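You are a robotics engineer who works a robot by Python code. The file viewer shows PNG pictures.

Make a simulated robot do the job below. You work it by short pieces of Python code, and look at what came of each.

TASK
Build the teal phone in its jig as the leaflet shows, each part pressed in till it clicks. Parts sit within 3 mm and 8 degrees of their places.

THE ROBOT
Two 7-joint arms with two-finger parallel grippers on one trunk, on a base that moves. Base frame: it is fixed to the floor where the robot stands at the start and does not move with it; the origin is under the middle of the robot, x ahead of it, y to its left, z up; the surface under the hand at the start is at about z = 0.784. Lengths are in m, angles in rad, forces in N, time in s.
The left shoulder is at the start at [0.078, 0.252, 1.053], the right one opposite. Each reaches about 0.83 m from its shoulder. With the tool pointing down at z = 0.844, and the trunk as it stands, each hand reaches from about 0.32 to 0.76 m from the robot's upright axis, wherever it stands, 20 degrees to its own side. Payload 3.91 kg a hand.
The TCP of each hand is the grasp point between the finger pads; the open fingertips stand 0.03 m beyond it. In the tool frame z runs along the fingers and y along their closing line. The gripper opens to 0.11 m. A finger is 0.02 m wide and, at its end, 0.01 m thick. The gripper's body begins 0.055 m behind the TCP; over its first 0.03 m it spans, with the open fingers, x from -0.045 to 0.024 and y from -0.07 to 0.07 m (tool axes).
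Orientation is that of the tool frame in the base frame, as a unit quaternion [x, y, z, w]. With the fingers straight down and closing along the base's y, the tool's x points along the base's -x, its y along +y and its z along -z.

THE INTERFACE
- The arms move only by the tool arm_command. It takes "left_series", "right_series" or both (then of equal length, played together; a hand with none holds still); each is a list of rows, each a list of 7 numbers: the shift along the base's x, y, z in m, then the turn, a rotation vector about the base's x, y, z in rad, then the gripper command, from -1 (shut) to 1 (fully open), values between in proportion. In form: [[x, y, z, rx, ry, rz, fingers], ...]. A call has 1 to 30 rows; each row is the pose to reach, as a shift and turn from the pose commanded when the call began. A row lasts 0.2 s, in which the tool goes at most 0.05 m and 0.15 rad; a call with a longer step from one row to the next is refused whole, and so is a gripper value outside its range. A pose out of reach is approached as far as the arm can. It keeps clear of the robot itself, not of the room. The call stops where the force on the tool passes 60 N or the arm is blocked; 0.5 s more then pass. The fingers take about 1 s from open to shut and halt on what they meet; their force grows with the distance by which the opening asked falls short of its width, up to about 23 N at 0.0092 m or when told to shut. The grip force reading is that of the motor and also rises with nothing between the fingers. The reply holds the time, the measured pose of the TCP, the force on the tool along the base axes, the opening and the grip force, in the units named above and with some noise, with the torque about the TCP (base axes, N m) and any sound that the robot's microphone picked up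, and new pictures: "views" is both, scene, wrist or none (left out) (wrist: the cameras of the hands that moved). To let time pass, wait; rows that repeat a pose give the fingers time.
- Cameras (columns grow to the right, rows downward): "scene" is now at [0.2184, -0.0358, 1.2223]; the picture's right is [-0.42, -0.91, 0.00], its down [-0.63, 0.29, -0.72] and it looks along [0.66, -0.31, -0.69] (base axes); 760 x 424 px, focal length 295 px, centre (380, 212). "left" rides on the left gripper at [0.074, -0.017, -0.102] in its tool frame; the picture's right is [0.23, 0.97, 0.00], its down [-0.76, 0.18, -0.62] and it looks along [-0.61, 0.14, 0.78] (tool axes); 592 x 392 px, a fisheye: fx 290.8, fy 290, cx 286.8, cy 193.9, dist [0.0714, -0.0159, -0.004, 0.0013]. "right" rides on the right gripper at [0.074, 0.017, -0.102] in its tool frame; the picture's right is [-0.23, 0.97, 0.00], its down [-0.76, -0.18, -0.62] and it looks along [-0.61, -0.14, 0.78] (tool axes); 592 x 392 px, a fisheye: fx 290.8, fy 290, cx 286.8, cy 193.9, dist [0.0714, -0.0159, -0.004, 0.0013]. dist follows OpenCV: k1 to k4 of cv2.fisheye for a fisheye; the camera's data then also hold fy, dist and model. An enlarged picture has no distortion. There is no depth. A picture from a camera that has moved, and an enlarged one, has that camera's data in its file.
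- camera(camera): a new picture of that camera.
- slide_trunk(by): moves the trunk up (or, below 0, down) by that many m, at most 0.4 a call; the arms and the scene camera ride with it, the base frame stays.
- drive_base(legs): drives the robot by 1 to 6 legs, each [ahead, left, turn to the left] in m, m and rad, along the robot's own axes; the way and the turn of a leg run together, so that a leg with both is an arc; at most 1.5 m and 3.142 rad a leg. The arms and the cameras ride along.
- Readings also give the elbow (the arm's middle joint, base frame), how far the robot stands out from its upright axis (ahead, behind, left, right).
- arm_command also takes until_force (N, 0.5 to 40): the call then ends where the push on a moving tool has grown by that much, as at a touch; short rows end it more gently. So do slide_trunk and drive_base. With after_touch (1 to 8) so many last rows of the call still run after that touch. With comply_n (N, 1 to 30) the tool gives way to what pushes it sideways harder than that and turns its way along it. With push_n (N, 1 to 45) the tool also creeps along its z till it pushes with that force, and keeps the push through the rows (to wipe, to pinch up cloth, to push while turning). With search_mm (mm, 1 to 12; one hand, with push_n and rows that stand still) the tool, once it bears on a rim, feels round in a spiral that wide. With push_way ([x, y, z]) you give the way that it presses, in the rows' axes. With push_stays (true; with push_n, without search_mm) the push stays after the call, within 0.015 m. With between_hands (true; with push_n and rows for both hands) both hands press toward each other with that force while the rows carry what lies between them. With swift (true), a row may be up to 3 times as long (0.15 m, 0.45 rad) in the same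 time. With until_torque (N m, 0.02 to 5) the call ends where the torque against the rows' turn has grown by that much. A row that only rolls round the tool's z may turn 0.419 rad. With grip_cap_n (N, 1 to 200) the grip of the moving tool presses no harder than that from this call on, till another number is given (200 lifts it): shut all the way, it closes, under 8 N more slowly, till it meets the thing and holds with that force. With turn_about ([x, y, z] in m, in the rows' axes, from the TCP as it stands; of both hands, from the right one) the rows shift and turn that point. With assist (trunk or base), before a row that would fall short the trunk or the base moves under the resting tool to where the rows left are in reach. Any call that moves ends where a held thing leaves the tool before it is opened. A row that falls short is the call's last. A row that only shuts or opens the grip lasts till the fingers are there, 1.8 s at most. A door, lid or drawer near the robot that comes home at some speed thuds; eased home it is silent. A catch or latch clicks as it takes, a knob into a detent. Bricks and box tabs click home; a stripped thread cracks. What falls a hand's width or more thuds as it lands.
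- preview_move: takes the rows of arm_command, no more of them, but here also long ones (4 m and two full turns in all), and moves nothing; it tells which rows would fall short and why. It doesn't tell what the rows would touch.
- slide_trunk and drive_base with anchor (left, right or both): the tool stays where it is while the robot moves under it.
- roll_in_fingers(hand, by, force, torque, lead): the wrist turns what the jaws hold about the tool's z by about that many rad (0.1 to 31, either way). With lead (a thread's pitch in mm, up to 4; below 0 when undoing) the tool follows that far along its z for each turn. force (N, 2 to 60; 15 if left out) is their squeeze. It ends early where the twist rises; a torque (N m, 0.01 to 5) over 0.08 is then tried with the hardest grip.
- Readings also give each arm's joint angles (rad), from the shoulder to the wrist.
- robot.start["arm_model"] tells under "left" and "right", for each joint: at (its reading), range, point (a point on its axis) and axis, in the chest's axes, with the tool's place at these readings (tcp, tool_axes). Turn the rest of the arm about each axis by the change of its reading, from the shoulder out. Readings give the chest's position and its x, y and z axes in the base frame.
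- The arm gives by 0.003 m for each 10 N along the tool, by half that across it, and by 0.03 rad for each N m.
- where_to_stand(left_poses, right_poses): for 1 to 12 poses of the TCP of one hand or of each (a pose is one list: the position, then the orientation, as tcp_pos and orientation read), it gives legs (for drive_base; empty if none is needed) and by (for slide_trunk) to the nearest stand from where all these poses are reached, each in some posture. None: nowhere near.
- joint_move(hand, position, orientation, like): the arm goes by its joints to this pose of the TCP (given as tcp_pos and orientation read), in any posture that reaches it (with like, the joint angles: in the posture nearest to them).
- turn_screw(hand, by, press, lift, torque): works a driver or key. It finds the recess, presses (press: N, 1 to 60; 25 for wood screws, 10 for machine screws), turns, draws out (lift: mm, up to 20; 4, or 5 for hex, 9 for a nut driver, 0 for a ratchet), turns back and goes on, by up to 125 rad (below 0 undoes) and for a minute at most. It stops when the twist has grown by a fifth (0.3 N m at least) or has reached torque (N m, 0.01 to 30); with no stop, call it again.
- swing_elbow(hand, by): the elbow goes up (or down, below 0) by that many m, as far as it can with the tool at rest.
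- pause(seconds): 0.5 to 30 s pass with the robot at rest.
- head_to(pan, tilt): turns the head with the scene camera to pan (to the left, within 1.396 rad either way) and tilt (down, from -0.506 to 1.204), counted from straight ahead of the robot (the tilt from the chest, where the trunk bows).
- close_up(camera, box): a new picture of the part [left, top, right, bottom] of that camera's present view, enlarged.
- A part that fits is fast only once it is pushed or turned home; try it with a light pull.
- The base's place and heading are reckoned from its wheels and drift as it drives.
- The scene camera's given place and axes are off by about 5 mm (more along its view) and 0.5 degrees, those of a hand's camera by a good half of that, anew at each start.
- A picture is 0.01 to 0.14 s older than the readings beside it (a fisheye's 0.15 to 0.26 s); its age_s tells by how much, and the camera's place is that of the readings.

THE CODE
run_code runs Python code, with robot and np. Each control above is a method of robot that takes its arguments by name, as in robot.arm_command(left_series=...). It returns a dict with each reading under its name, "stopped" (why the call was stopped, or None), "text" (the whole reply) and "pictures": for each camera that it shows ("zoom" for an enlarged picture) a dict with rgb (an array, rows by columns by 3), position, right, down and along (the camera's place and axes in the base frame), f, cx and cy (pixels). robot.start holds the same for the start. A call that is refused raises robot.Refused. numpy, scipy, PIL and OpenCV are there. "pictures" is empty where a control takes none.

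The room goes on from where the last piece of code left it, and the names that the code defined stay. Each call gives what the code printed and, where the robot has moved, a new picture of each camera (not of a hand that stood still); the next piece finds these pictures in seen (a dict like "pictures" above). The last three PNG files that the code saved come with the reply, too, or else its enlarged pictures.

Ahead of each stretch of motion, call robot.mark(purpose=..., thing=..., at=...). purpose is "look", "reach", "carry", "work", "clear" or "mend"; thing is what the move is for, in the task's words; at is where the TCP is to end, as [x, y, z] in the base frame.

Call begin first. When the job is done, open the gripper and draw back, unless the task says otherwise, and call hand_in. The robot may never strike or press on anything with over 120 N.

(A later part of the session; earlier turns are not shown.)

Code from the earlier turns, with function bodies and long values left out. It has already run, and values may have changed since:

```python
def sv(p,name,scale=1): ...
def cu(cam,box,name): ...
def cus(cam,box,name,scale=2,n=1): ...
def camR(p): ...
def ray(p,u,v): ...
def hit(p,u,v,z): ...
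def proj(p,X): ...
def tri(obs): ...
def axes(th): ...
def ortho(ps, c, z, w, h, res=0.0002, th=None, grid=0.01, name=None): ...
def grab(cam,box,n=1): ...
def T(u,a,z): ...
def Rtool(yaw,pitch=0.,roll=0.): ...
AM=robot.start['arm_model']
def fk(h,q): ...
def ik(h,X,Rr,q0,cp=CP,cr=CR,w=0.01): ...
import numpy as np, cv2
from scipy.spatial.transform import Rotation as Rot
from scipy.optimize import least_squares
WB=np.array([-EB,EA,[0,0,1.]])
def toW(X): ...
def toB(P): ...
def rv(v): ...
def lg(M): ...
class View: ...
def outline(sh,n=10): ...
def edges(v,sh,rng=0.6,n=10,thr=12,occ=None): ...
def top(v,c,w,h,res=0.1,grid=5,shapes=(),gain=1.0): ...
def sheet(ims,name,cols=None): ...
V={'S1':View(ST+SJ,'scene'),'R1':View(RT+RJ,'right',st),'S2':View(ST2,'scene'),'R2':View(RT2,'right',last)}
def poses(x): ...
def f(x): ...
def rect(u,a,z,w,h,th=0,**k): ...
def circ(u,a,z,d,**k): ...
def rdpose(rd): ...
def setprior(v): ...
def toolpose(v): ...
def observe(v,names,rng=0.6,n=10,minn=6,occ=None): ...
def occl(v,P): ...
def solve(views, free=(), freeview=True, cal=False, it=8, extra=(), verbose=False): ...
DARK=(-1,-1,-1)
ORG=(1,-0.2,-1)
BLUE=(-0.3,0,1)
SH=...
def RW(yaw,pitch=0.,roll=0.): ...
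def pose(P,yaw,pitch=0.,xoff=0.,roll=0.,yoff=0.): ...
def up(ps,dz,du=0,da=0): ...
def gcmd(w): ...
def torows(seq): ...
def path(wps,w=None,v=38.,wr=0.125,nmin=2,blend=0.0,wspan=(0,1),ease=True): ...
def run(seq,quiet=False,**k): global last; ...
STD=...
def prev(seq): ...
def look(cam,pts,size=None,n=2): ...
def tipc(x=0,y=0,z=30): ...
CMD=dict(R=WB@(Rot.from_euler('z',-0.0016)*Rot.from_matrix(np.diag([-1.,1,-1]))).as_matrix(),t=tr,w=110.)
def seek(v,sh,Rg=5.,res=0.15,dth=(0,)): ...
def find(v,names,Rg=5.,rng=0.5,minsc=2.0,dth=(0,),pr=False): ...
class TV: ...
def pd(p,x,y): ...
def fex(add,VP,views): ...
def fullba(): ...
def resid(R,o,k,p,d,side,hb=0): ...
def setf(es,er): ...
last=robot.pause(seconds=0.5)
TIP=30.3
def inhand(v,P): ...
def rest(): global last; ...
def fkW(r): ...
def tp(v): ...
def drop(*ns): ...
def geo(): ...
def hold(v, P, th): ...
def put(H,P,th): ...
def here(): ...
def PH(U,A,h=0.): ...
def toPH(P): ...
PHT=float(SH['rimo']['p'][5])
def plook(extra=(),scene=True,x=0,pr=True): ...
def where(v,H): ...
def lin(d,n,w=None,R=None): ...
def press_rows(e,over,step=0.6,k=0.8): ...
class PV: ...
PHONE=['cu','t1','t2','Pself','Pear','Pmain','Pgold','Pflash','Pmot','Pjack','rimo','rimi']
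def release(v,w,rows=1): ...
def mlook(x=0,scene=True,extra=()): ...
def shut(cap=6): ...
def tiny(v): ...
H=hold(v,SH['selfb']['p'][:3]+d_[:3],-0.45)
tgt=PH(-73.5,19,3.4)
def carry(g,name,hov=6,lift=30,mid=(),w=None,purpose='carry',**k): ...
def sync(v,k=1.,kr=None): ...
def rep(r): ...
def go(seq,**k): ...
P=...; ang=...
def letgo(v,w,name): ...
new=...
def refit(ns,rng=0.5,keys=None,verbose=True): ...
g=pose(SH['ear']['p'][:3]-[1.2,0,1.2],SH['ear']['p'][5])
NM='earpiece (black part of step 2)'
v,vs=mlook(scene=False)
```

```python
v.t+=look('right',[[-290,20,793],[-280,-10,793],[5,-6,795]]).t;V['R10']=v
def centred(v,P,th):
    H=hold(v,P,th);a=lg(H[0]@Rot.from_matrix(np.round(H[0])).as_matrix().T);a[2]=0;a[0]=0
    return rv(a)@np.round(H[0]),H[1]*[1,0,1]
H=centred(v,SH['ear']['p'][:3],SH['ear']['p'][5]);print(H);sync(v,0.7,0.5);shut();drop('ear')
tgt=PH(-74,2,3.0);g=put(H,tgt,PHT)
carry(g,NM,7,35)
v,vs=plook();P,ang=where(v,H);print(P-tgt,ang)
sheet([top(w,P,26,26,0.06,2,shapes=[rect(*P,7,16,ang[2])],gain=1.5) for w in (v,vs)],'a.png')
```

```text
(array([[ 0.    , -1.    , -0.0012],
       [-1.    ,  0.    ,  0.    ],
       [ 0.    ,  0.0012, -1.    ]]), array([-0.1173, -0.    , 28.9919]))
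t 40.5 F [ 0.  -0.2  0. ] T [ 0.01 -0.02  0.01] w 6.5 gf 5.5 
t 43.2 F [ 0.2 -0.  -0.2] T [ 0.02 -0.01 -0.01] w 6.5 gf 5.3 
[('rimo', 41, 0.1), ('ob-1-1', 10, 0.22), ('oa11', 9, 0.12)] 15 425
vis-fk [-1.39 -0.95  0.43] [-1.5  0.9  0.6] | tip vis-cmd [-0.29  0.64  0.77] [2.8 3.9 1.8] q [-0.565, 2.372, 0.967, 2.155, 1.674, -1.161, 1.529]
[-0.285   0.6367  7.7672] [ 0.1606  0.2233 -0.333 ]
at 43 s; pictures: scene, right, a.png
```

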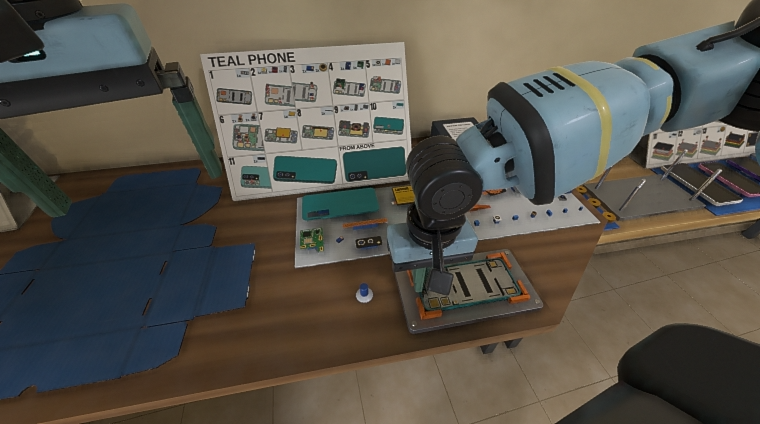

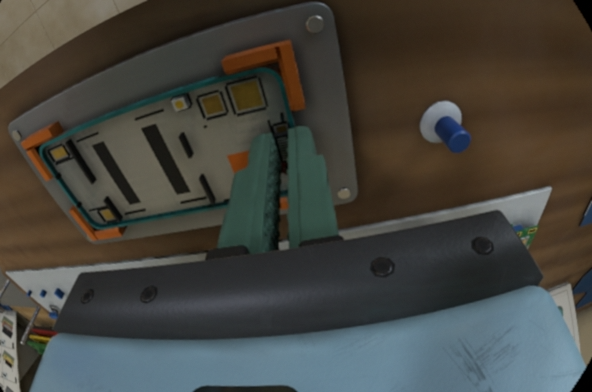

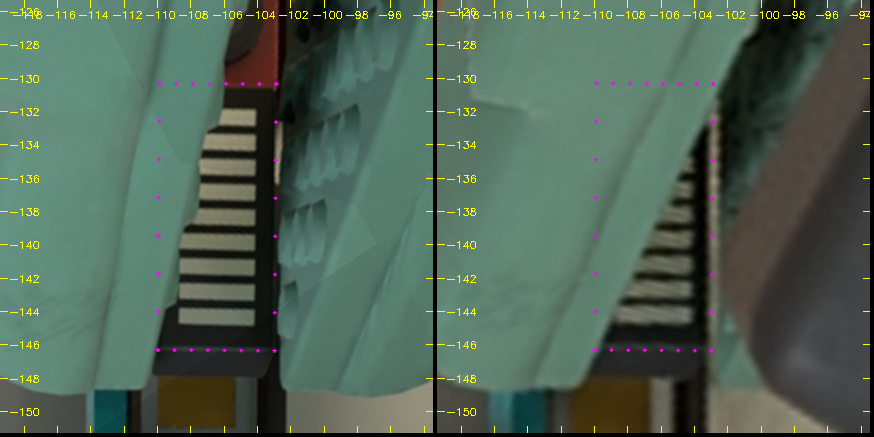

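```python
sync(v,0.7,0.5);go(path([up(g,2.6)],v=3));v,vs=plook(scene=False);P,ang=where(v,H);print(P-tgt,ang);tiny(v)
```

```text
t 44.8 F [0.1 0.  0.6] T [0.   0.02 0.01] w 6.5 gf 5.6 
[('ob-1-1', 10, 0.25), ('oa11', 9, 0.13)] 13 402
vis-fk [-0.87 -0.98  0.31] [-2.  -0.7  0.5] | tip vis-cmd [ 0.22 -0.24 -0.17] [2.7 3.8 2. ] q [-0.574, 2.374, 0.96, 2.157, 1.66, -1.15, 1.536]
[ 0.2228 -0.2475  2.4277] [ 0.1554  0.2198 -0.3236]
at 45 s; pictures: scene, right, a.png
```

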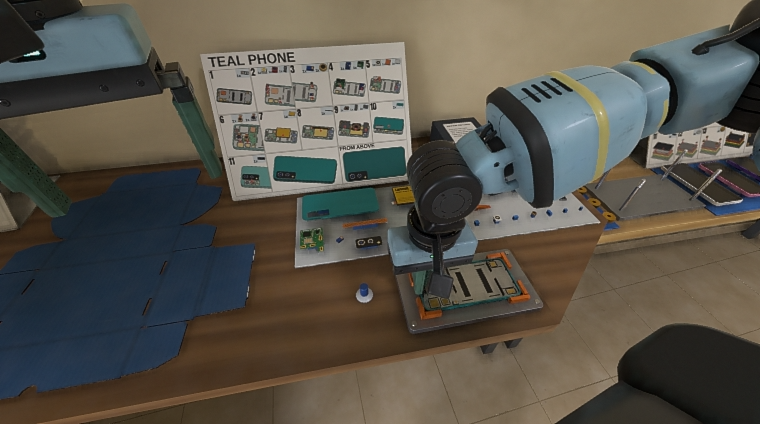

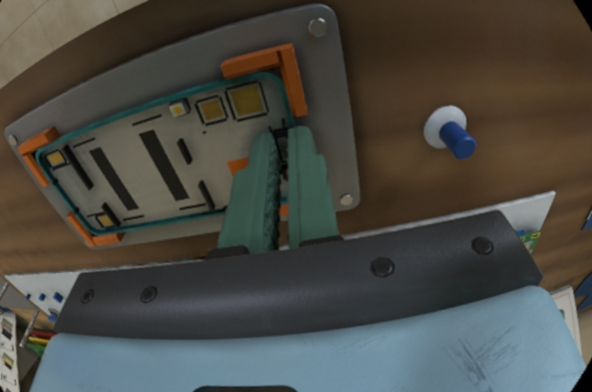

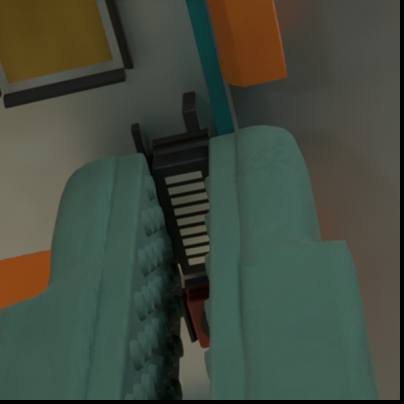

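```python
go([(CMD['R'],CMD['t'],13.)]);drop('Pear');v,vs=plook()
sheet([top(w,tgt,26,26,0.06,2,shapes=[rect(*tgt,7,16,PHT)],gain=1.7) for w in (v,vs)],'a.png')
```

```text
t 45.9 F [ 0.3 -0.2  0. ] T [ 0.02 -0.03 -0.02] w 12.8 gf 0.1 
[('ob-1-1', 10, 0.25), ('oa11', 9, 0.13)] 14 445
vis-fk [-1.65 -0.7   1.01] [-1.4  2.  -0.8] | tip vis-cmd [ 0.21 -0.26 -0.04] [ 1.3 -4.5  2.6] q [-0.574, 2.381, 0.958, 2.154, 1.663, -1.157, 1.536]
at 46 s; pictures: scene, right, a.png
```

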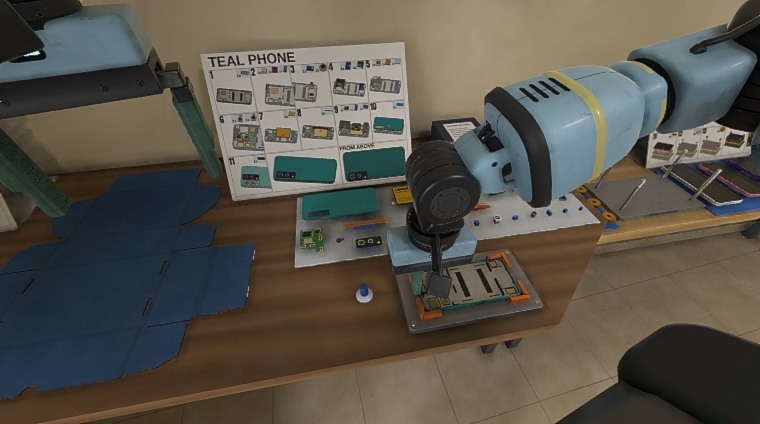

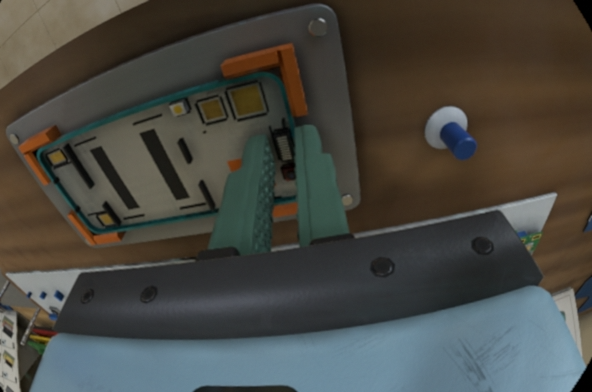

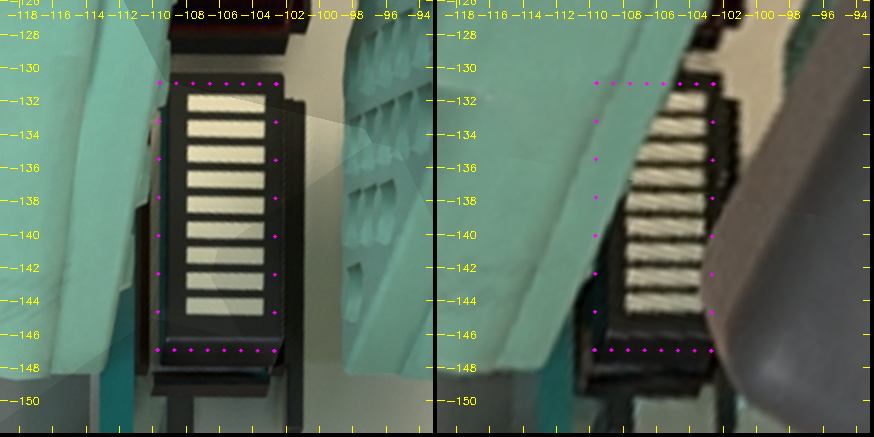

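```python
g=pose(PH(-83.8,2,3.0),PHT);sync(v,0.7,0.3)
robot.mark(purpose='work',thing=NM,at=list(toB(g[1])))
run(path([up(here(),2),up(g,3.2),up(g,2)],v=5,blend=0.3),quiet=True)
go(lin([0,0,-5],8),until_force=12);v,vs=plook();print(toPH(toolpose(v)[1])-[0,0,TIP])
sheet([top(w,tgt,36,30,0.08,2,shapes=[rect(*tgt,7,16,PHT)],gain=1.7) for w in (v,vs)],'a.png')
```

```text
t 49.3 F [-1.7 -0.5  9.2] T [-0.   -0.03 -0.01] w 12.4 gf 0.1  heard: snap
t 49.8 F [-0.5 -0.6  9.2] T [-0.02 -0.05 -0.03] w 12.4 gf 0.1 
[('ob-1-1', 10, 0.11), ('ob11', 10, 0.19)] 14 424
vis-fk [-2.03 -0.52  1.04] [1.1 0.2 1.9] | tip vis-cmd [-0.75  0.17  3.39] [1.1 1.8 1.2] q [-0.597, 2.403, 0.981, 2.135, 1.667, -1.155, 1.548]
[-84.5004   2.1304   3.3909]
at 50 s; pictures: scene, right, a.png
```

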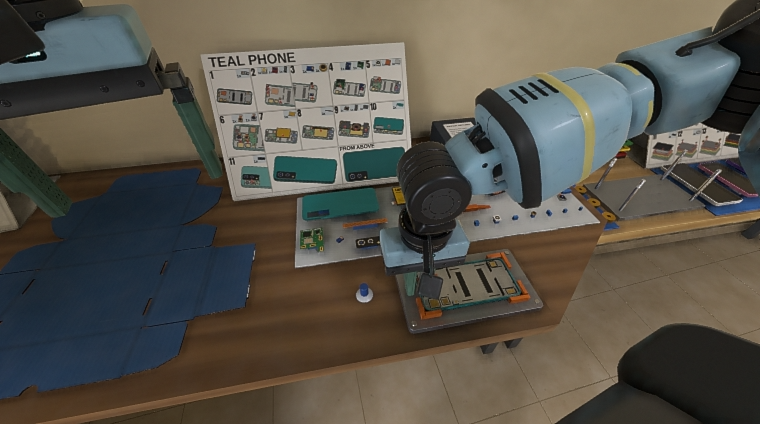

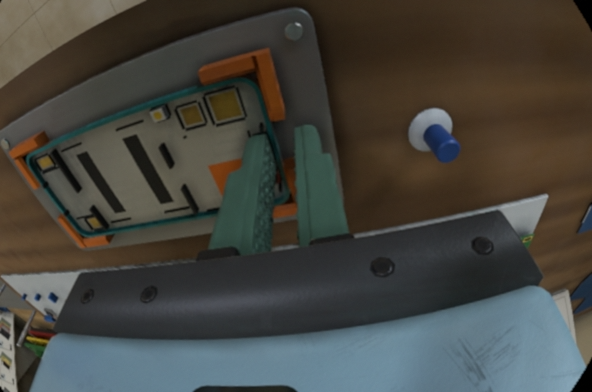

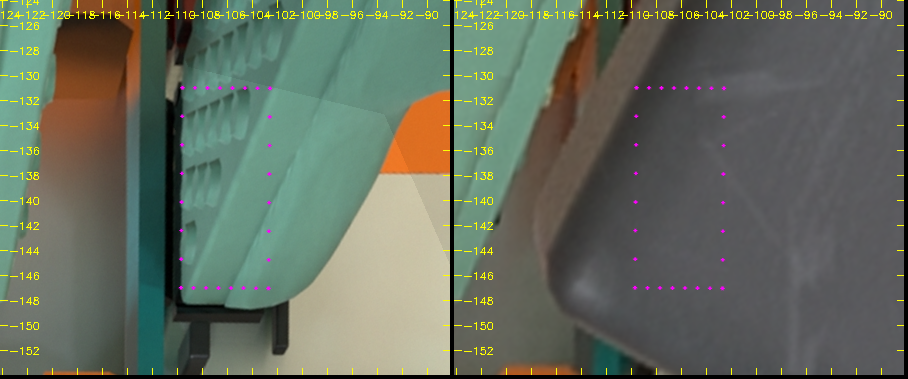

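```python
SH['earP']=rect(*tgt,7,16,PHT,g=DARK,hb=None);drop('earP')
NM='vibration motor (gold part of step 3)'
print(SH['mo']['p'],SH['fb2']['p'])
def pick(P,th,yaw,depth,xoff=0.,w=20.,hov=5.,pitch=0.,lift=30,mid=(),key=None):
    global g,v
    g=pose(np.asarray(P)-[0,0,depth],th+yaw,pitch,xoff)
    carry(g,NM,hov,lift,mid=mid,w=w,purpose='reach')
    return settle(P,xoff,key)
def settle(P,xoff=0,key=None):
    global v
    v,_=mlook(xoff,scene=False)
    if key: V[key]=v
    sync(v,0.7,0.5);go(path([g],v=4));v,_=mlook(xoff,scene=False);h=inhand(v,P);print('in hand',h.round(2),'depth',round(TIP-h[2],2));tiny(v);return h
Pp=SH['mo']['p'][:3]-[0,0,0.1]
h=pick(Pp,-0.45,0,1.5,xoff=-3.8,w=20,key='R11')
```

```text
[173.9613  -7.9377 795.6479   6.7848   0.       0.    ] [133.9097  -7.8178 791.9336   9.9443   6.2001  -0.2964]
t 53.2 F [ 0.4 -0.2 -0. ] T [-0.02  0.03  0.  ] w 19.3 gf 0.1 
[('mo', 40, 0.02), ('spk', 40, 0.04), ('bat', 8, 0.03), ('maind', 40, 0.02), ('fb1', 20, 0.01), ('fb2', 20, 0.02)]
vis-fk [-0.11  0.4   0.55] [-2.   0.9  0.3] | tip vis-cmd [ 0.73 -0.37 -0.09] [-4.9 -1.2  0.2] q [-0.499, 1.861, 0.85, 1.639, 1.695, -1.328, 0.552]
t 54.7 F [-0.   0.1 -0.1] T [-0.03  0.    0.01] w 19.3 gf 0.0 
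[('mo', 40, 0.02), ('spk', 40, 0.04), ('bat', 6, 0.03), ('maind', 40, 0.02), ('fb1', 20, 0.01), ('fb2', 20, 0.03), ('fb3', 6, 0.03)]
vis-fk [-0.72  0.56  0.95] [-1.5 -0.1  1. ] | tip vis-cmd [-0.3  -0.25 -0.35] [-4.9 -0.8  0. ] q [-0.51, 1.864, 0.845, 1.637, 1.695, -1.312, 0.553]
in hand [-4.05 -0.3  28.43] depth 1.87
at 55 s; pictures: scene, right, a.png
```

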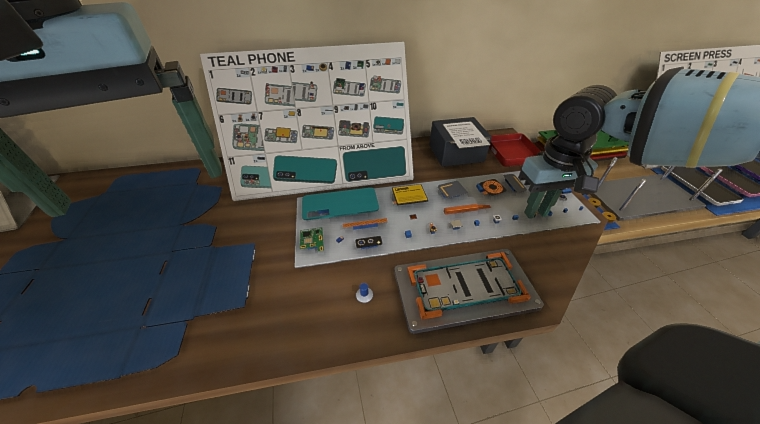

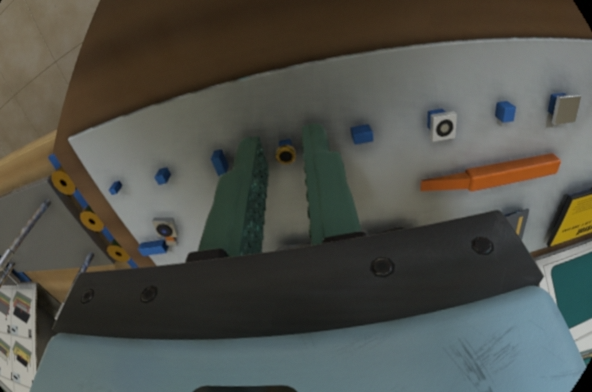

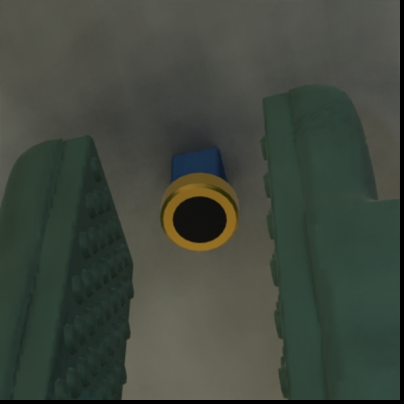

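```python
H=centred(v,Pp,-0.45);sync(v,0.7,0.5);shut();drop('mo')
tgt=PH(62,28.35,3.6);g=put(H,tgt,PHT)
cp=np.array(last['chest position']);cr=np.array(last['chest axes']).T;qn=np.array(last['right_joint angles'])
def ikW(ps,q0): return ik('right',toB(ps[1]),Rot.from_matrix(WB.T@ps[0]),np.array(q0,float),cp,cr)
qa,e,_=ikW(up(here(),55),qn)
for q0 in ([1.0,1.2,-0.4,2.3,1.35,-1.7,1.2],[1.5,1.2,-1.0,2.3,1.4,-1.6,1.2]):
    qb,e,el=ikW(up(g,55),q0);print(qa,qb,e,el)
    print([ (toW(cp+cr@fk('right',qa+(qb-qa)*s)[0]).round(0).tolist(),round(float(np.degrees(np.arccos(-(cr@fk('right',qa+(qb-qa)*s)[1])[2,2]*0.9999))))) for s in np.linspace(0,1,6)])
tiny(v)
```

```text
t 55.9 F [ 0.2 -0.   0.2] T [ 0.01  0.   -0.02] w 8.5 gf 9.0 
[-0.4038  1.8533  0.8886  1.6418  1.7213 -1.4569  0.5491] [ 1.6463  1.212  -0.9215  2.1681  1.5343 -1.8144  1.1557] 0.00015554478658022928 [ 0.2492 -0.4838  1.001 ]
[([174.0, -12.0, 879.0], 1), ([212.0, -53.0, 886.0], 2), ([206.0, -86.0, 872.0], 3), ([161.0, -103.0, 857.0], 6), ([94.0, -110.0, 860.0], 6), ([30.0, -118.0, 883.0], 1)]
[-0.4038  1.8533  0.8886  1.6418  1.7213 -1.4569  0.5491] [ 1.801   1.2444 -1.1048  2.1681  1.564  -1.749   1.1572] 6.192254132491777e-05 [ 0.2471 -0.4872  1.0198]
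[([174.0, -12.0, 879.0], 1), ([212.0, -52.0, 887.0], 1), ([205.0, -85.0, 871.0], 3), ([157.0, -101.0, 857.0], 7), ([89.0, -109.0, 860.0], 6), ([30.0, -118.0, 883.0], 1)]
at 56 s; pictures: scene, right, a.png
```

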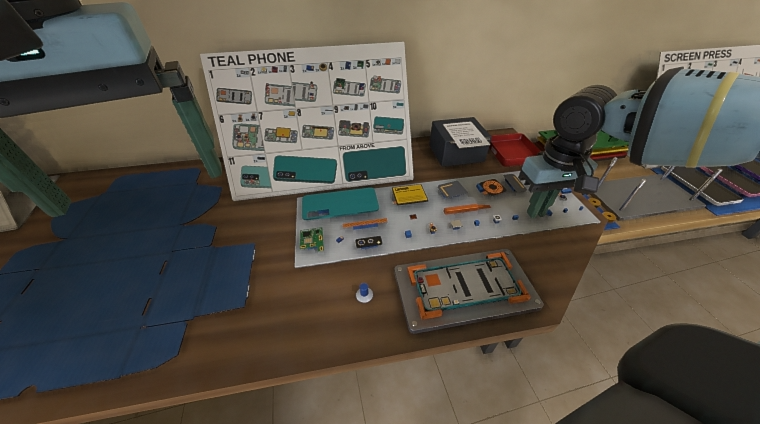

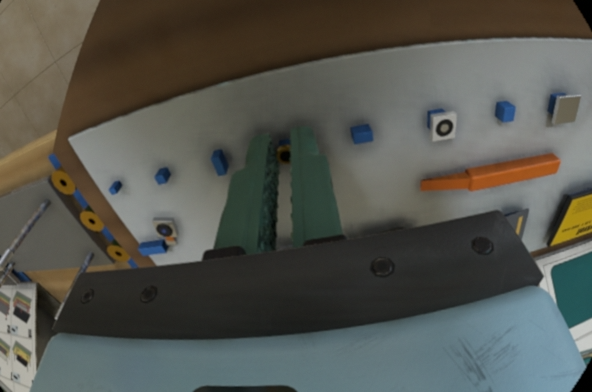

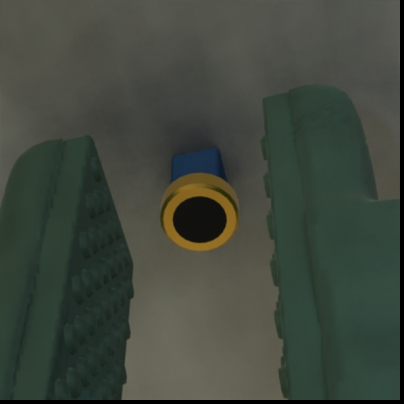

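```python
robot.mark(purpose='carry',thing=NM,at=list(toB(g[1])))
run(path([up(here(),62)]));ps=up(g,58)
last=robot.joint_move(hand='right',position=list(toB(ps[1])),orientation=list(Rot.from_matrix(WB.T@ps[0]).as_quat()),like=list(qb));rep(last);print(last['right_joint angles'],rdpose(last)[1]-ps[1])
CMD['R'],CMD['t']=ps[0].copy(),ps[1].copy()
go(path([up(g,8)]))
v,vs=plook(x=-4);P,ang=where(v,H);print(P-tgt,ang)
sheet([top(w,P,26,26,0.06,2,shapes=[circ(*P,6.8),circ(*(P-[0,0,3.6]),10)],gain=1.5) for w in (v,vs)],'a.png')
```

```text
t 57.2 F [-0.1 -0.1  0.2] T [-0.04 -0.02  0.  ] w 8.9 gf 9.0 
Traceback (most recent call last):
  File "code44", line 3, in <module>
    last=robot.joint_move(hand='right',position=list(toB(ps[1])),orientation=list(Rot.from_matrix(WB.T@ps[0]).as_quat()),like=list(qb));rep(last);print(last['right_joint angles'],rdpose(last)[1]-ps[1])
Refused: it found no way there; nothing moved
at 57 s; pictures: scene, right
```

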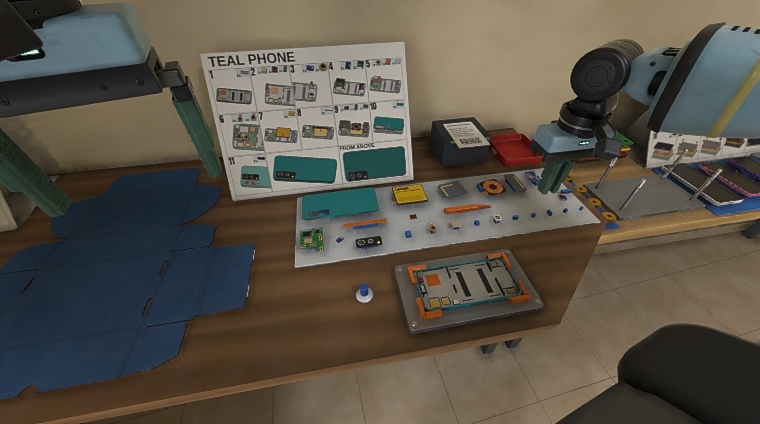

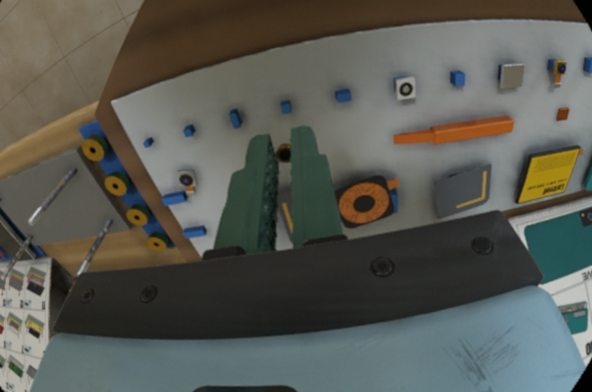

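```python
qn=np.array(last['right_joint angles']);print(qn)
def ikfix(ps,q0,j=0):
    rg=np.array(AM['right']['range']);X=toB(ps[1]);Rr=Rot.from_matrix(WB.T@ps[0]);q0=np.array(q0,float)
    def f(q):
        x,Rq,_=fk('right',q);return np.r_[(cp+cr@x-X)*10,(Rot.from_matrix(cr@Rq)*Rr.inv()).as_rotvec()*3,q[j]-q0[j]]
    s=least_squares(f,q0,bounds=(rg[:,0],rg[:,1]));return s.x,s.cost
done=False
for q1 in (1.0,1.4,2.2,0.6):
    qb,e=ikfix(ps,[q1,1.2,0.7-q1,2.17,1.5,-1.75,1.15])
    zs=[toW(cp+cr@fk('right',qn+(qb-qn)*s)[0])[2].round() for s in np.linspace(0,1,6)];print(qb,round(e,5),min(zs))
    if e>1e-4: continue
    try:
        last=robot.joint_move(hand='right',position=list(toB(ps[1])),orientation=list(Rot.from_matrix(WB.T@ps[0]).as_quat()),like=list(qb));done=True;break
    except robot.Refused as ex: print(ex)
if done:
    rep(last);print(last['right_joint angles'],rdpose(last)[1]-ps[1]);CMD['R'],CMD['t']=ps[0].copy(),ps[1].copy()
```

```text
[-0.377  1.857  0.874  1.639  1.73  -1.468  0.546]
[ 1.2031  1.0709 -0.3838  2.2033  1.4078 -2.0071  1.1013] 0.0373 855.0
[ 1.4     1.1025 -0.5956  2.1673  1.4654 -1.9793  1.1458] 0.0 858.0
t 62.1 F [ 0.5 -0.7  0.1] T [ 0.03 -0.01  0.01] w 8.9 gf 9.3 
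[1.452, 1.129, -0.667, 2.169, 1.48, -1.941, 1.159] [-0.8738  1.2554 -0.7205]
at 62 s; pictures: scene, right
```

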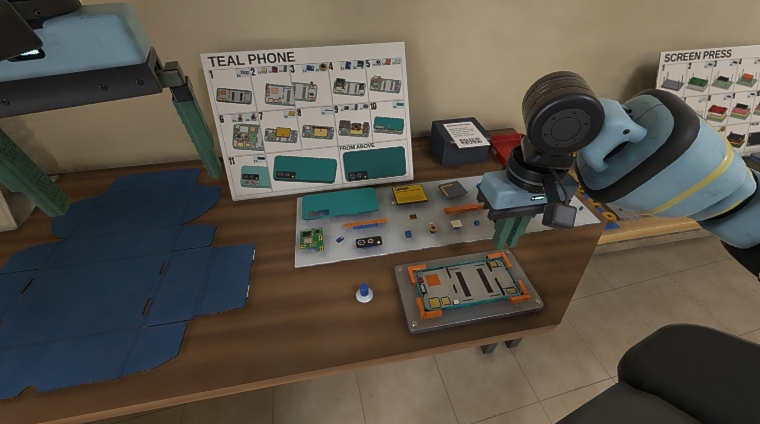

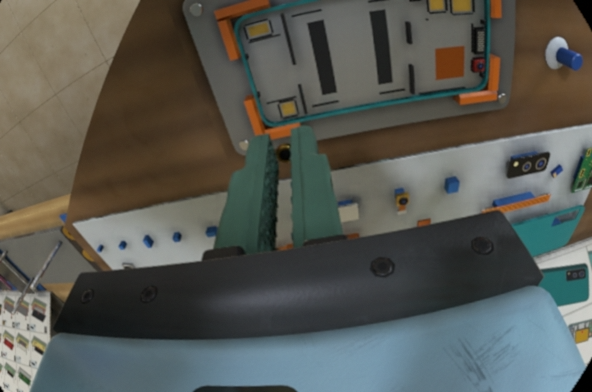

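```python
go(path([up(g,8)]))
v,vs=plook(x=-4);P,ang=where(v,H);print(P-tgt,ang)
sheet([top(w,P,26,26,0.06,2,shapes=[circ(*P,6.8),circ(*(P-[0,0,3.6]),10)],gain=1.5) for w in (v,vs)],'a.png')
```

```text
t 63.9 F [ 0.6 -0.3  0.4] T [-0.02 -0.01 -0.02] w 8.9 gf 8.8 
[('ob1-1', 19, 0.11)] 14 454
vis-fk [-1.2   0.26  0.59] [-1.4  0.6  1.5] | tip vis-cmd [-1.63  0.32  0.02] [ 1.9 -3.2  2.2] q [1.393, 1.171, -0.782, 2.169, 1.389, -1.789, 1.126]
[-1.6437  0.3156  8.0319] [ 0.1101 -0.1824 -0.3115]
at 64 s; pictures: scene, right, a.png
```

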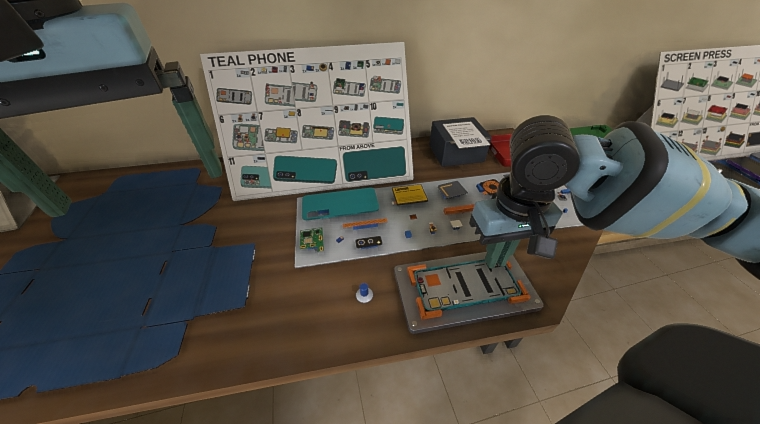

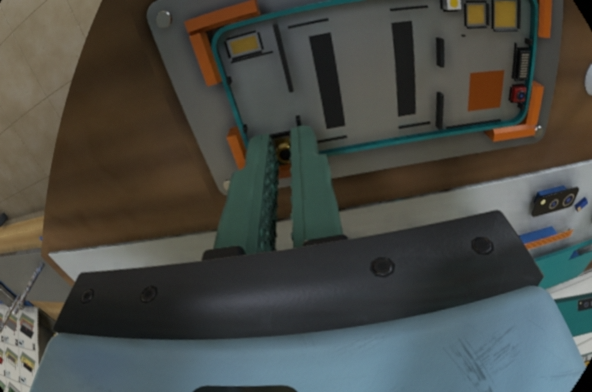

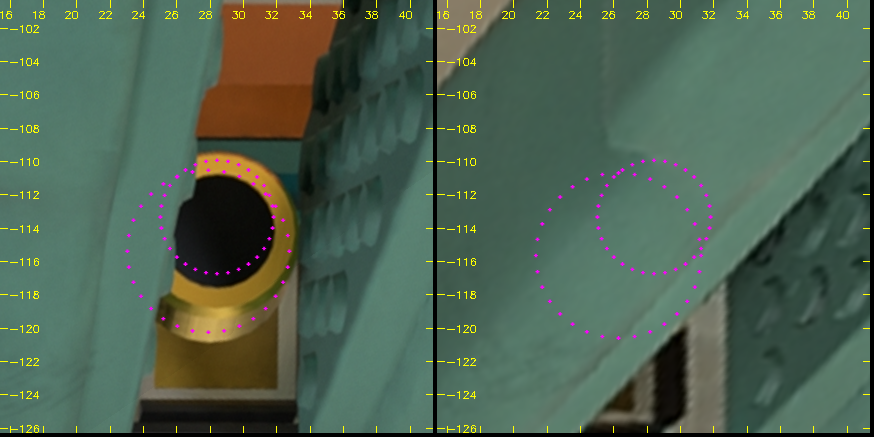

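```python
def fit1(views,sh,ps,Rg=2.,dth=(0,),rng=0.5,occ=True):
    SH['_']=dict(sh,p=sh['p'].copy(),ps=ps)
    for w in views:
        d_,sc_=seek(w,SH['_'],Rg,0.1,dth);e=edges(w,dict(sh,p=sh['p']+d_),rng,sh.get('n',15),occ=occl if occ else None)
        if len(e[0])>4: w.obs['_']=e
    solve(views,['_'],freeview=False)
    for w in views: observe(w,['_'],0.35,15,occ=None if occ else (lambda v,P:np.zeros(len(P),bool)))
    stt=solve(views,['_'],freeview=False);o=SH.pop('_')
    for w in views: w.obs.pop('_',None)
    o['stat']=[(s_[0],round(float(s_[1]),2)) for s_ in stt.values()];return o
a0=fit1([V['R11']],dict(SH['mo'],arc=(-130,90)),[3,3,1e-3,1,1,1]);print(a0['p'],a0['stat'])
a1=fit1([v],circ(*(P+[0,0,0.1]),6.8,g=DARK,arc=(-130,90)),[3,3,1e-3,1,1,1]);print(a1['p'],a1['stat'],inhand(v,a1['p'][:3]),H[1])
sheet([top(V['R11'],SH['mo']['p'][:3],16,16,0.04,2,shapes=[SH['mo'],circ(*(SH['mo']['p'][:3]-[0,0,3.6]),10)],gain=1.3),top(v,a1['p'][:3],16,16,0.04,2,shapes=[a1,circ(*(a1['p'][:3]-[0,0,3.6]),10)],gain=1.3)],'a.png')
```

```text
[173.9568  -7.9692 795.6479   6.787    0.       0.    ] [(37, 0.01)]
[  28.4404 -114.2446  807.9991    6.7946    0.        0.    ] [(37, 0.01)] [-3.1411 -0.0364 28.3367] [-4.0479 -0.     28.4338]
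at 64 s; pictures: a.png
```

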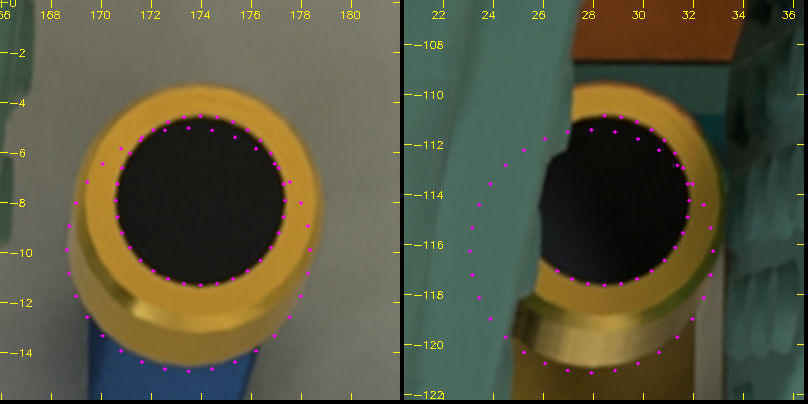

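```python
H=(H[0],np.array([-3.14,0,28.43]));g=put(H,tgt,PHT)
sync(v,0.8,0.5);go(path([up(g,3.4)],v=3));v,vs=plook(x=-4,scene=False);P,ang=where(v,H);print(P-tgt,ang)
def nudge(tol=0.35,zt=None,x=0):
    global v,P,ang
    for i in range(2):
        e=P-tgt
        if np.abs(e[:2]).max()<=tol: return True
        sync(v);go(lin(np.r_[-0.85*e[:2],0 if zt is None else min(0,zt-e[2])*0.7],2));v,_=plook(x=x,scene=False,pr=False);P,ang=where(v,H);print(P-tgt,ang)
    return np.abs((P-tgt)[:2]).max()<=tol
if nudge(x=-4):
    go([(CMD['R'],CMD['t'],16.)]);drop('Pmot');v,vs=plook(x=-4)
sheet([top(v,tgt,26,26,0.07,2,shapes=[circ(*tgt,6.8)],gain=1.5)],'a.png')
```

```text
t 65.4 F [-0.6  0.1  0.7] T [-0.03  0.04  0.03] w 8.9 gf 9.1 
[] 14 445
vis-fk [-0.79  0.54  0.61] [-1.4 -0.2 -1.9] | tip vis-cmd [0.11 0.14 0.18] [ 2.1 -2.7  2.4] q [1.382, 1.176, -0.785, 2.166, 1.381, -1.775, 1.115]
[0.099  0.1348 3.5885] [ 0.1188 -0.1569 -0.2998]
t 66.5 F [-0.   0.1  0. ] T [ 0.02 -0.01  0.  ] w 16.2 gf 0.1 
[('oa-1-1', 6, 0.12), ('ob-1-1', 18, 0.14), ('oa-11', 9, 0.17), ('ob-11', 10, 0.27), ('ob1-1', 19, 0.16), ('oa11', 6, 0.16)] 16 464
vis-fk [-0.08  0.71  0.55] [-0.2  1.3 -3.3] | tip vis-cmd [0.82 0.11 0.16] [-6.4 -0.2  1.1] q [1.384, 1.173, -0.785, 2.159, 1.389, -1.78, 1.112]
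at 67 s; pictures: scene, right, a.png
```

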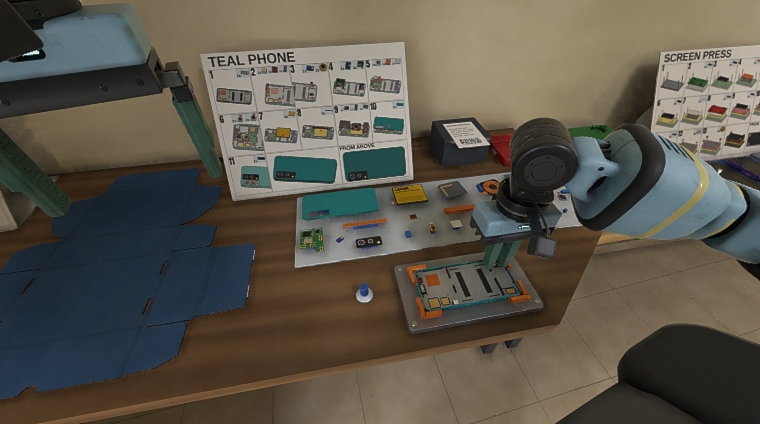

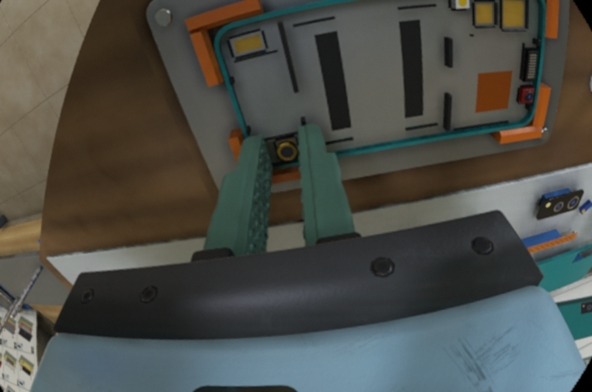

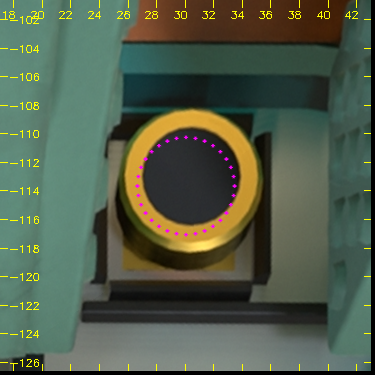

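```python
def tap(U,A,h,yaw=0,over=3.0,F=12,rise=2.,clear=3.5,pitch=0,xoff=0,roll=0,yoff=0,look_=True):
    global g,v,vs
    g=pose(PH(U,A,h),PHT+yaw,pitch,xoff,roll,yoff)
    robot.mark(purpose='work',thing=NM,at=list(toB(g[1])))
    run(path([up(here(),rise),up(g,clear),up(g,2)],v=7,blend=0.25),quiet=True)
    if 'heard' in last['text']: rep(last)
    go(lin([0,0,-2-over],int((2+over)/0.65+0.5)),until_force=F)
    if look_: v,vs=plook(scene=False,pr=False);Rt,t=toolpose(v);print('tip',toPH(t+Rt@[xoff,yoff,TIP]).round(2));tiny(v)
sync(v,0.7,0.3);tap(49.2,24.5,3.5)
```

```text
t 69.9 F [ 0.1 -0.6  6.4] T [ 0.01 -0.13 -0.02] w 16.2 gf 0.1  heard: snap
t 70.4 F [ 0.  -1.   7.4] T [ 0.01 -0.1   0.  ] w 16.2 gf 0.1 
tip [49.26 24.71  3.31]
at 70 s; pictures: scene, right, a.png
```

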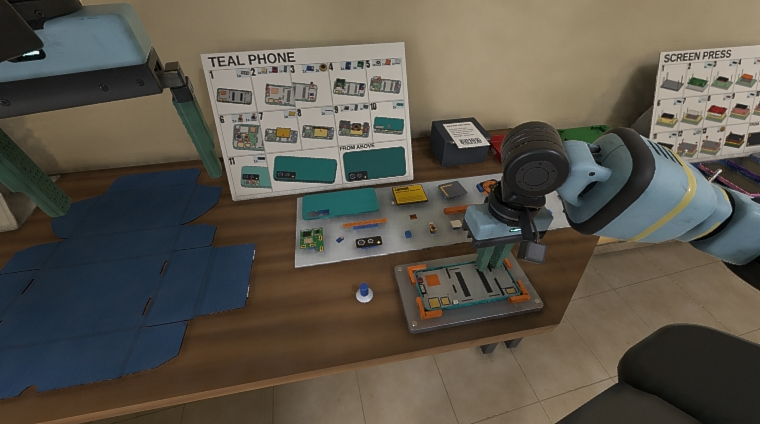

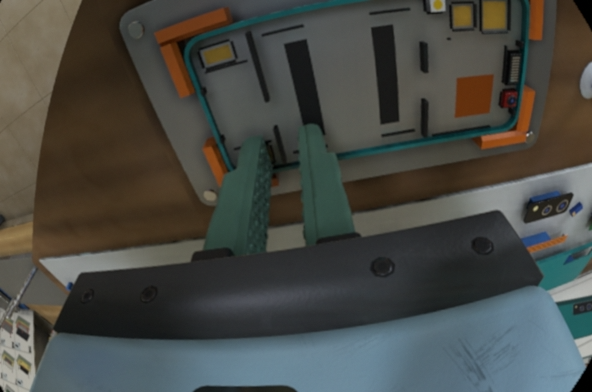

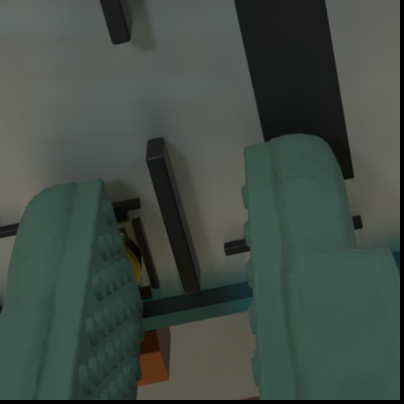

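```python
SH['moP']=circ(*PH(62,28.35,3.5),6.79,g=DARK);PHONE.append('moP');drop('moP')
NM='headphone jack (blue part of step 3)'
refit(['jack','jk','cop','flex','g1','g2','dot','goldd'],keys=['R9','R10'])
Pp=np.r_[SH['jack']['p'][:2],SH['jk']['p'][2]-0.08];th=SH['jack']['p'][5]
h=pick(Pp,th,0,1.4,xoff=-3,w=20,hov=11,lift=35,key='R12')
```

```text
jack [-230.      3.94  787.67   13.9     7.72   37.  ] [0.04 0.04 0.06]
jk [-226.44    6.59  787.74    3.14    6.17   36.9 ] [0.03 0.03 0.04]
cop [-72.83  38.06 785.81  13.79  11.78  -0.48] [0.02 0.06 0.05]
flex [-175.92   29.41  795.94   90.49   10.42   -0.41] [0.03 0.06 0.06]
g1 [-190.79  -19.83  795.46   13.1     0.      0.  ] [0.02 0.03 0.04]
g2 [-172.79  -19.96  795.47   10.11    0.      0.  ] [0.02 0.03 0.05]
dot [-158.33  -25.57  795.18    4.52    0.      0.  ] [0.02 0.03 0.05]
goldd [-46.19 -11.4  798.28   2.25   0.     0.  ] [0.03 0.03 0.04]
t 73.7 F [-0.  0. -0.] T [ 0.01 -0.01  0.  ] w 20.1 gf 0.0 
[('bat', 35, 0.01), ('dot', 40, 0.04), ('goldd', 40, 0.03), ('jk', 40, 0.01), ('g1', 40, 0.02), ('g2', 40, 0.03), ('chip', 8, 0.01), ('flex', 22, 0.05), ('cop', 40, 0.13), ('jack', 40, 0.09), ('fb4', 37, 0.1)]
vis-fk [-0.84  0.86  1.19] [-0.6 -0.5  0.1] | tip vis-cmd [ 0.21  1.77 -0.22] [ 0.4 -1.4 -4.3] q [1.881, 0.37, -1.253, 1.349, 1.279, -1.726, 0.527]
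t 75.6 F [ 0.3  0.3 -0.3] T [-0.02 -0.01  0.02] w 20.1 gf 0.2 
[('bat', 25, 0.03), ('dot', 40, 0.03), ('jk', 40, 0.02), ('g1', 40, 0.02), ('g2', 40, 0.02), ('flex', 22, 0.03), ('cop', 40, 0.15), ('jack', 40, 0.04), ('fb4', 36, 0.09)]
vis-fk [-0.29  1.1   0.73] [ 0.2 -1.7  0.6] | tip vis-cmd [-0.14 -0.29 -0.7 ] [ 0.4 -1.2 -4.4] q [1.862, 0.37, -1.258, 1.353, 1.267, -1.71, 0.531]
in hand [-3.15 -0.27 28.2 ] depth 2.1
at 76 s; pictures: scene, right, a.png
```

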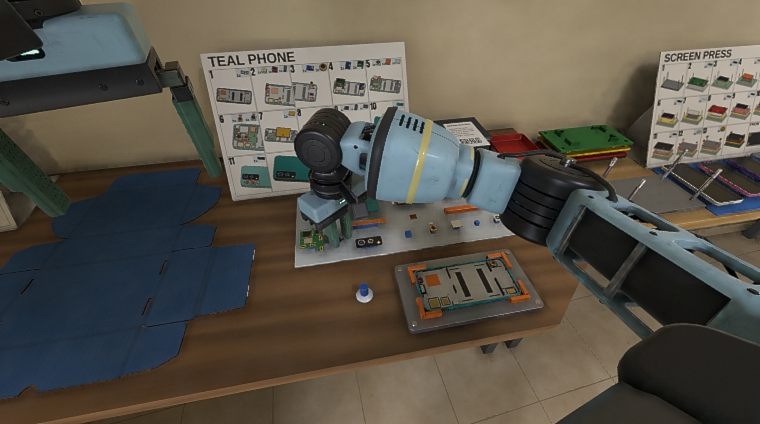

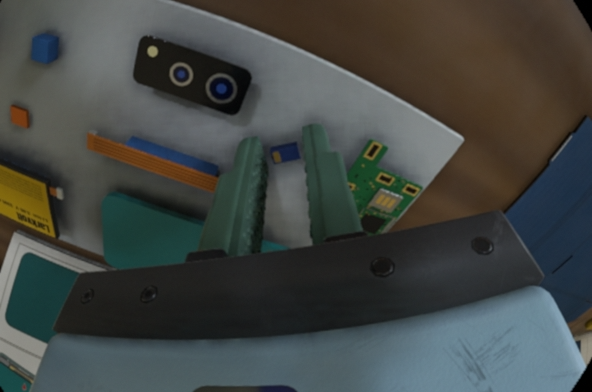

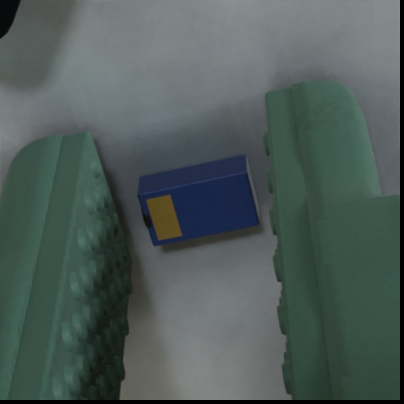

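```python
def grip(P,th,gone,d=None,cap=6,x=0):
    global v,H
    if d is not None:
        sync(v,1,0);s_=lin(d,1);go(s_+[(s_[-1][0],s_[-1][1],0.)],grip_cap_n=cap)
    else: go([(CMD['R'],CMD['t'],0.)],grip_cap_n=cap)
    drop(*gone);v,_=mlook(x,scene=False);H=centred(v,P,th);print('H',H[1].round(2));sync(v,0.6,0.5)
def mlook(x=0,scene=True,extra=()):
    c=tipc();ns=sorted([n for n in geo() if n not in PHONE and n[:2] not in('oa','ob')],key=lambda n:np.linalg.norm(SH[n]['p'][:2]-c[:2]))[:14]
    v=look('right',[tipc(x,0,33)]+list(extra)+[SH[n]['p'][:3] for n in ns]);al=[n for n in geo() if n not in PHONE]
    find(v,al,3.5,minsc=2.5);solve([v]);observe(v,al,0.4);stt=solve([v])
    print([(m,s_[0],round(float(s_[1]),2)) for (i,m),s_ in stt.items() if s_[1]>0.1],len(stt),sum(s_[0] for s_ in stt.values()));tp(v);vs=None
    if scene:
        vs=look('scene',[tipc(),PH(-40,0),PH(40,0),[-170,0,792],[100,30,792]],n=3);find(vs,geo(),1.5,minsc=2.5);solve([vs]);observe(vs,geo(),0.4);solve([vs])
    return v,vs
def tp(v):
    Rt,t=toolpose(v);Rr,tr=fkW(v.rd);Rc,tc=v.cmd;e=np.array([0,0,30.])
    print('  vis-fk',(t-tr).round(1),'tip err',(t+Rt@e-tc-Rc@e).round(2),'q',np.round(v.rd['right_joint angles'],1))
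grip(Pp,th,['jack','jk'],[0,0,0.6]);hj=Pp[2]-783.45;print(hj)
tgt=PH(67,-27,hj);g=put(H,tgt,PHT);carry(g,NM,8,35)
v,vs=plook(x=-3);P,ang=where(v,H);print(P-tgt,ang)
sheet([top(w,P,26,26,0.06,2,shapes=[rect(*P,14,8,ang[2])],gain=1.5) for w in (v,vs)],'a.png')
```

```text
t 77.0 F [ 0.3 -0.2 -0.3] T [-0.01  0.01 -0.01] w 13.8 gf 5.9 
[('cop', 40, 0.16)] 8 287
  vis-fk [-0.9  0.5  0.2] tip err [-0.2  -0.84  0.3 ] q [ 1.9  0.4 -1.3  1.4  1.3 -1.7  0.5]
H [-3.69 -0.   29.09]
4.210024187813701
t 80.4 F [-0.  -0.2 -0.1] T [0.   0.02 0.  ] w 13.8 gf 6.1 
[('ob-1-1', 19, 0.13), ('ob-11', 6, 0.22)] 12 360
  vis-fk [0.  0.6 0.6] tip err [ 0.12 -0.61  0.04] q [ 1.7  1.4 -1.1  2.4  1.5 -1.6  1.2]
[ 0.1234 -0.6065  8.0391] [-0.0141  0.0779 -0.5422]
at 80 s; pictures: scene, right, a.png
```

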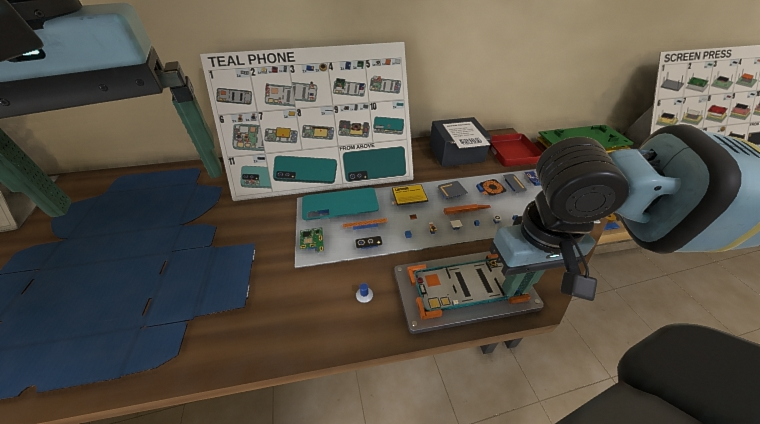

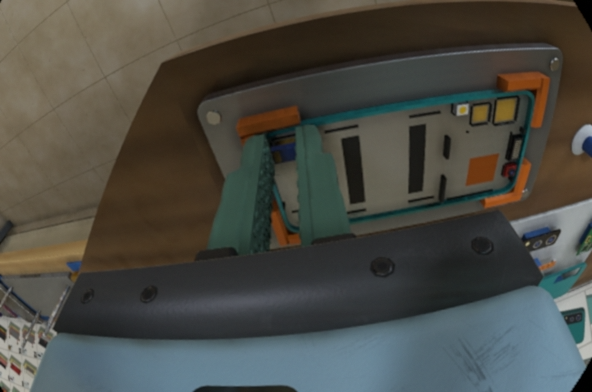

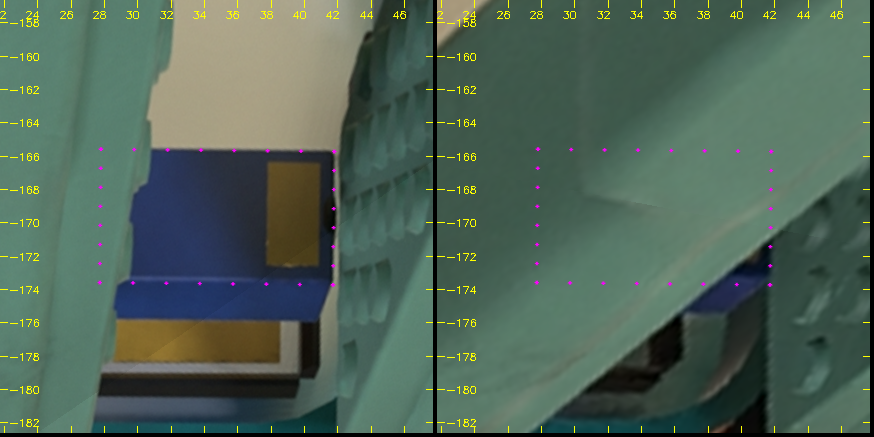

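```python
def lower(hh,x=0,k=0.75):
    global v,P,ang
    sync(v,k,0.5);go(path([up(g,hh)],v=3));v,_=plook(x=x,scene=False,pr=False);P,ang=where(v,H);print('off',(P-tgt).round(2),(ang-[0,0,PHT]).round(2))
lower(3.2,-3)
if nudge(x=-3):
    go([(CMD['R'],CMD['t'],19.)]);drop('Pjack');v,vs=plook(x=-3,scene=False)
sheet([top(v,tgt,26,26,0.07,2,shapes=[rect(*tgt,14,8,PHT)],gain=1.5)],'a.png')
```

```text
t 82.1 F [-0.  -0.1 -0.3] T [-0.02 -0.01 -0.03] w 13.8 gf 6.0 
off [0.13 0.31 3.3 ] [-0.09  0.06 -0.11]
t 83.2 F [-0.  -0.   0.2] T [-0.01  0.01 -0.01] w 18.7 gf 0.0 
[('ob-1-1', 20, 0.13)] 10 336
  vis-fk [-0.8  0.   0.3] tip err [0.11 0.27 0.16] q [ 1.7  1.4 -1.2  2.4  1.5 -1.6  1.2]
at 83 s; pictures: scene, right, a.png
```

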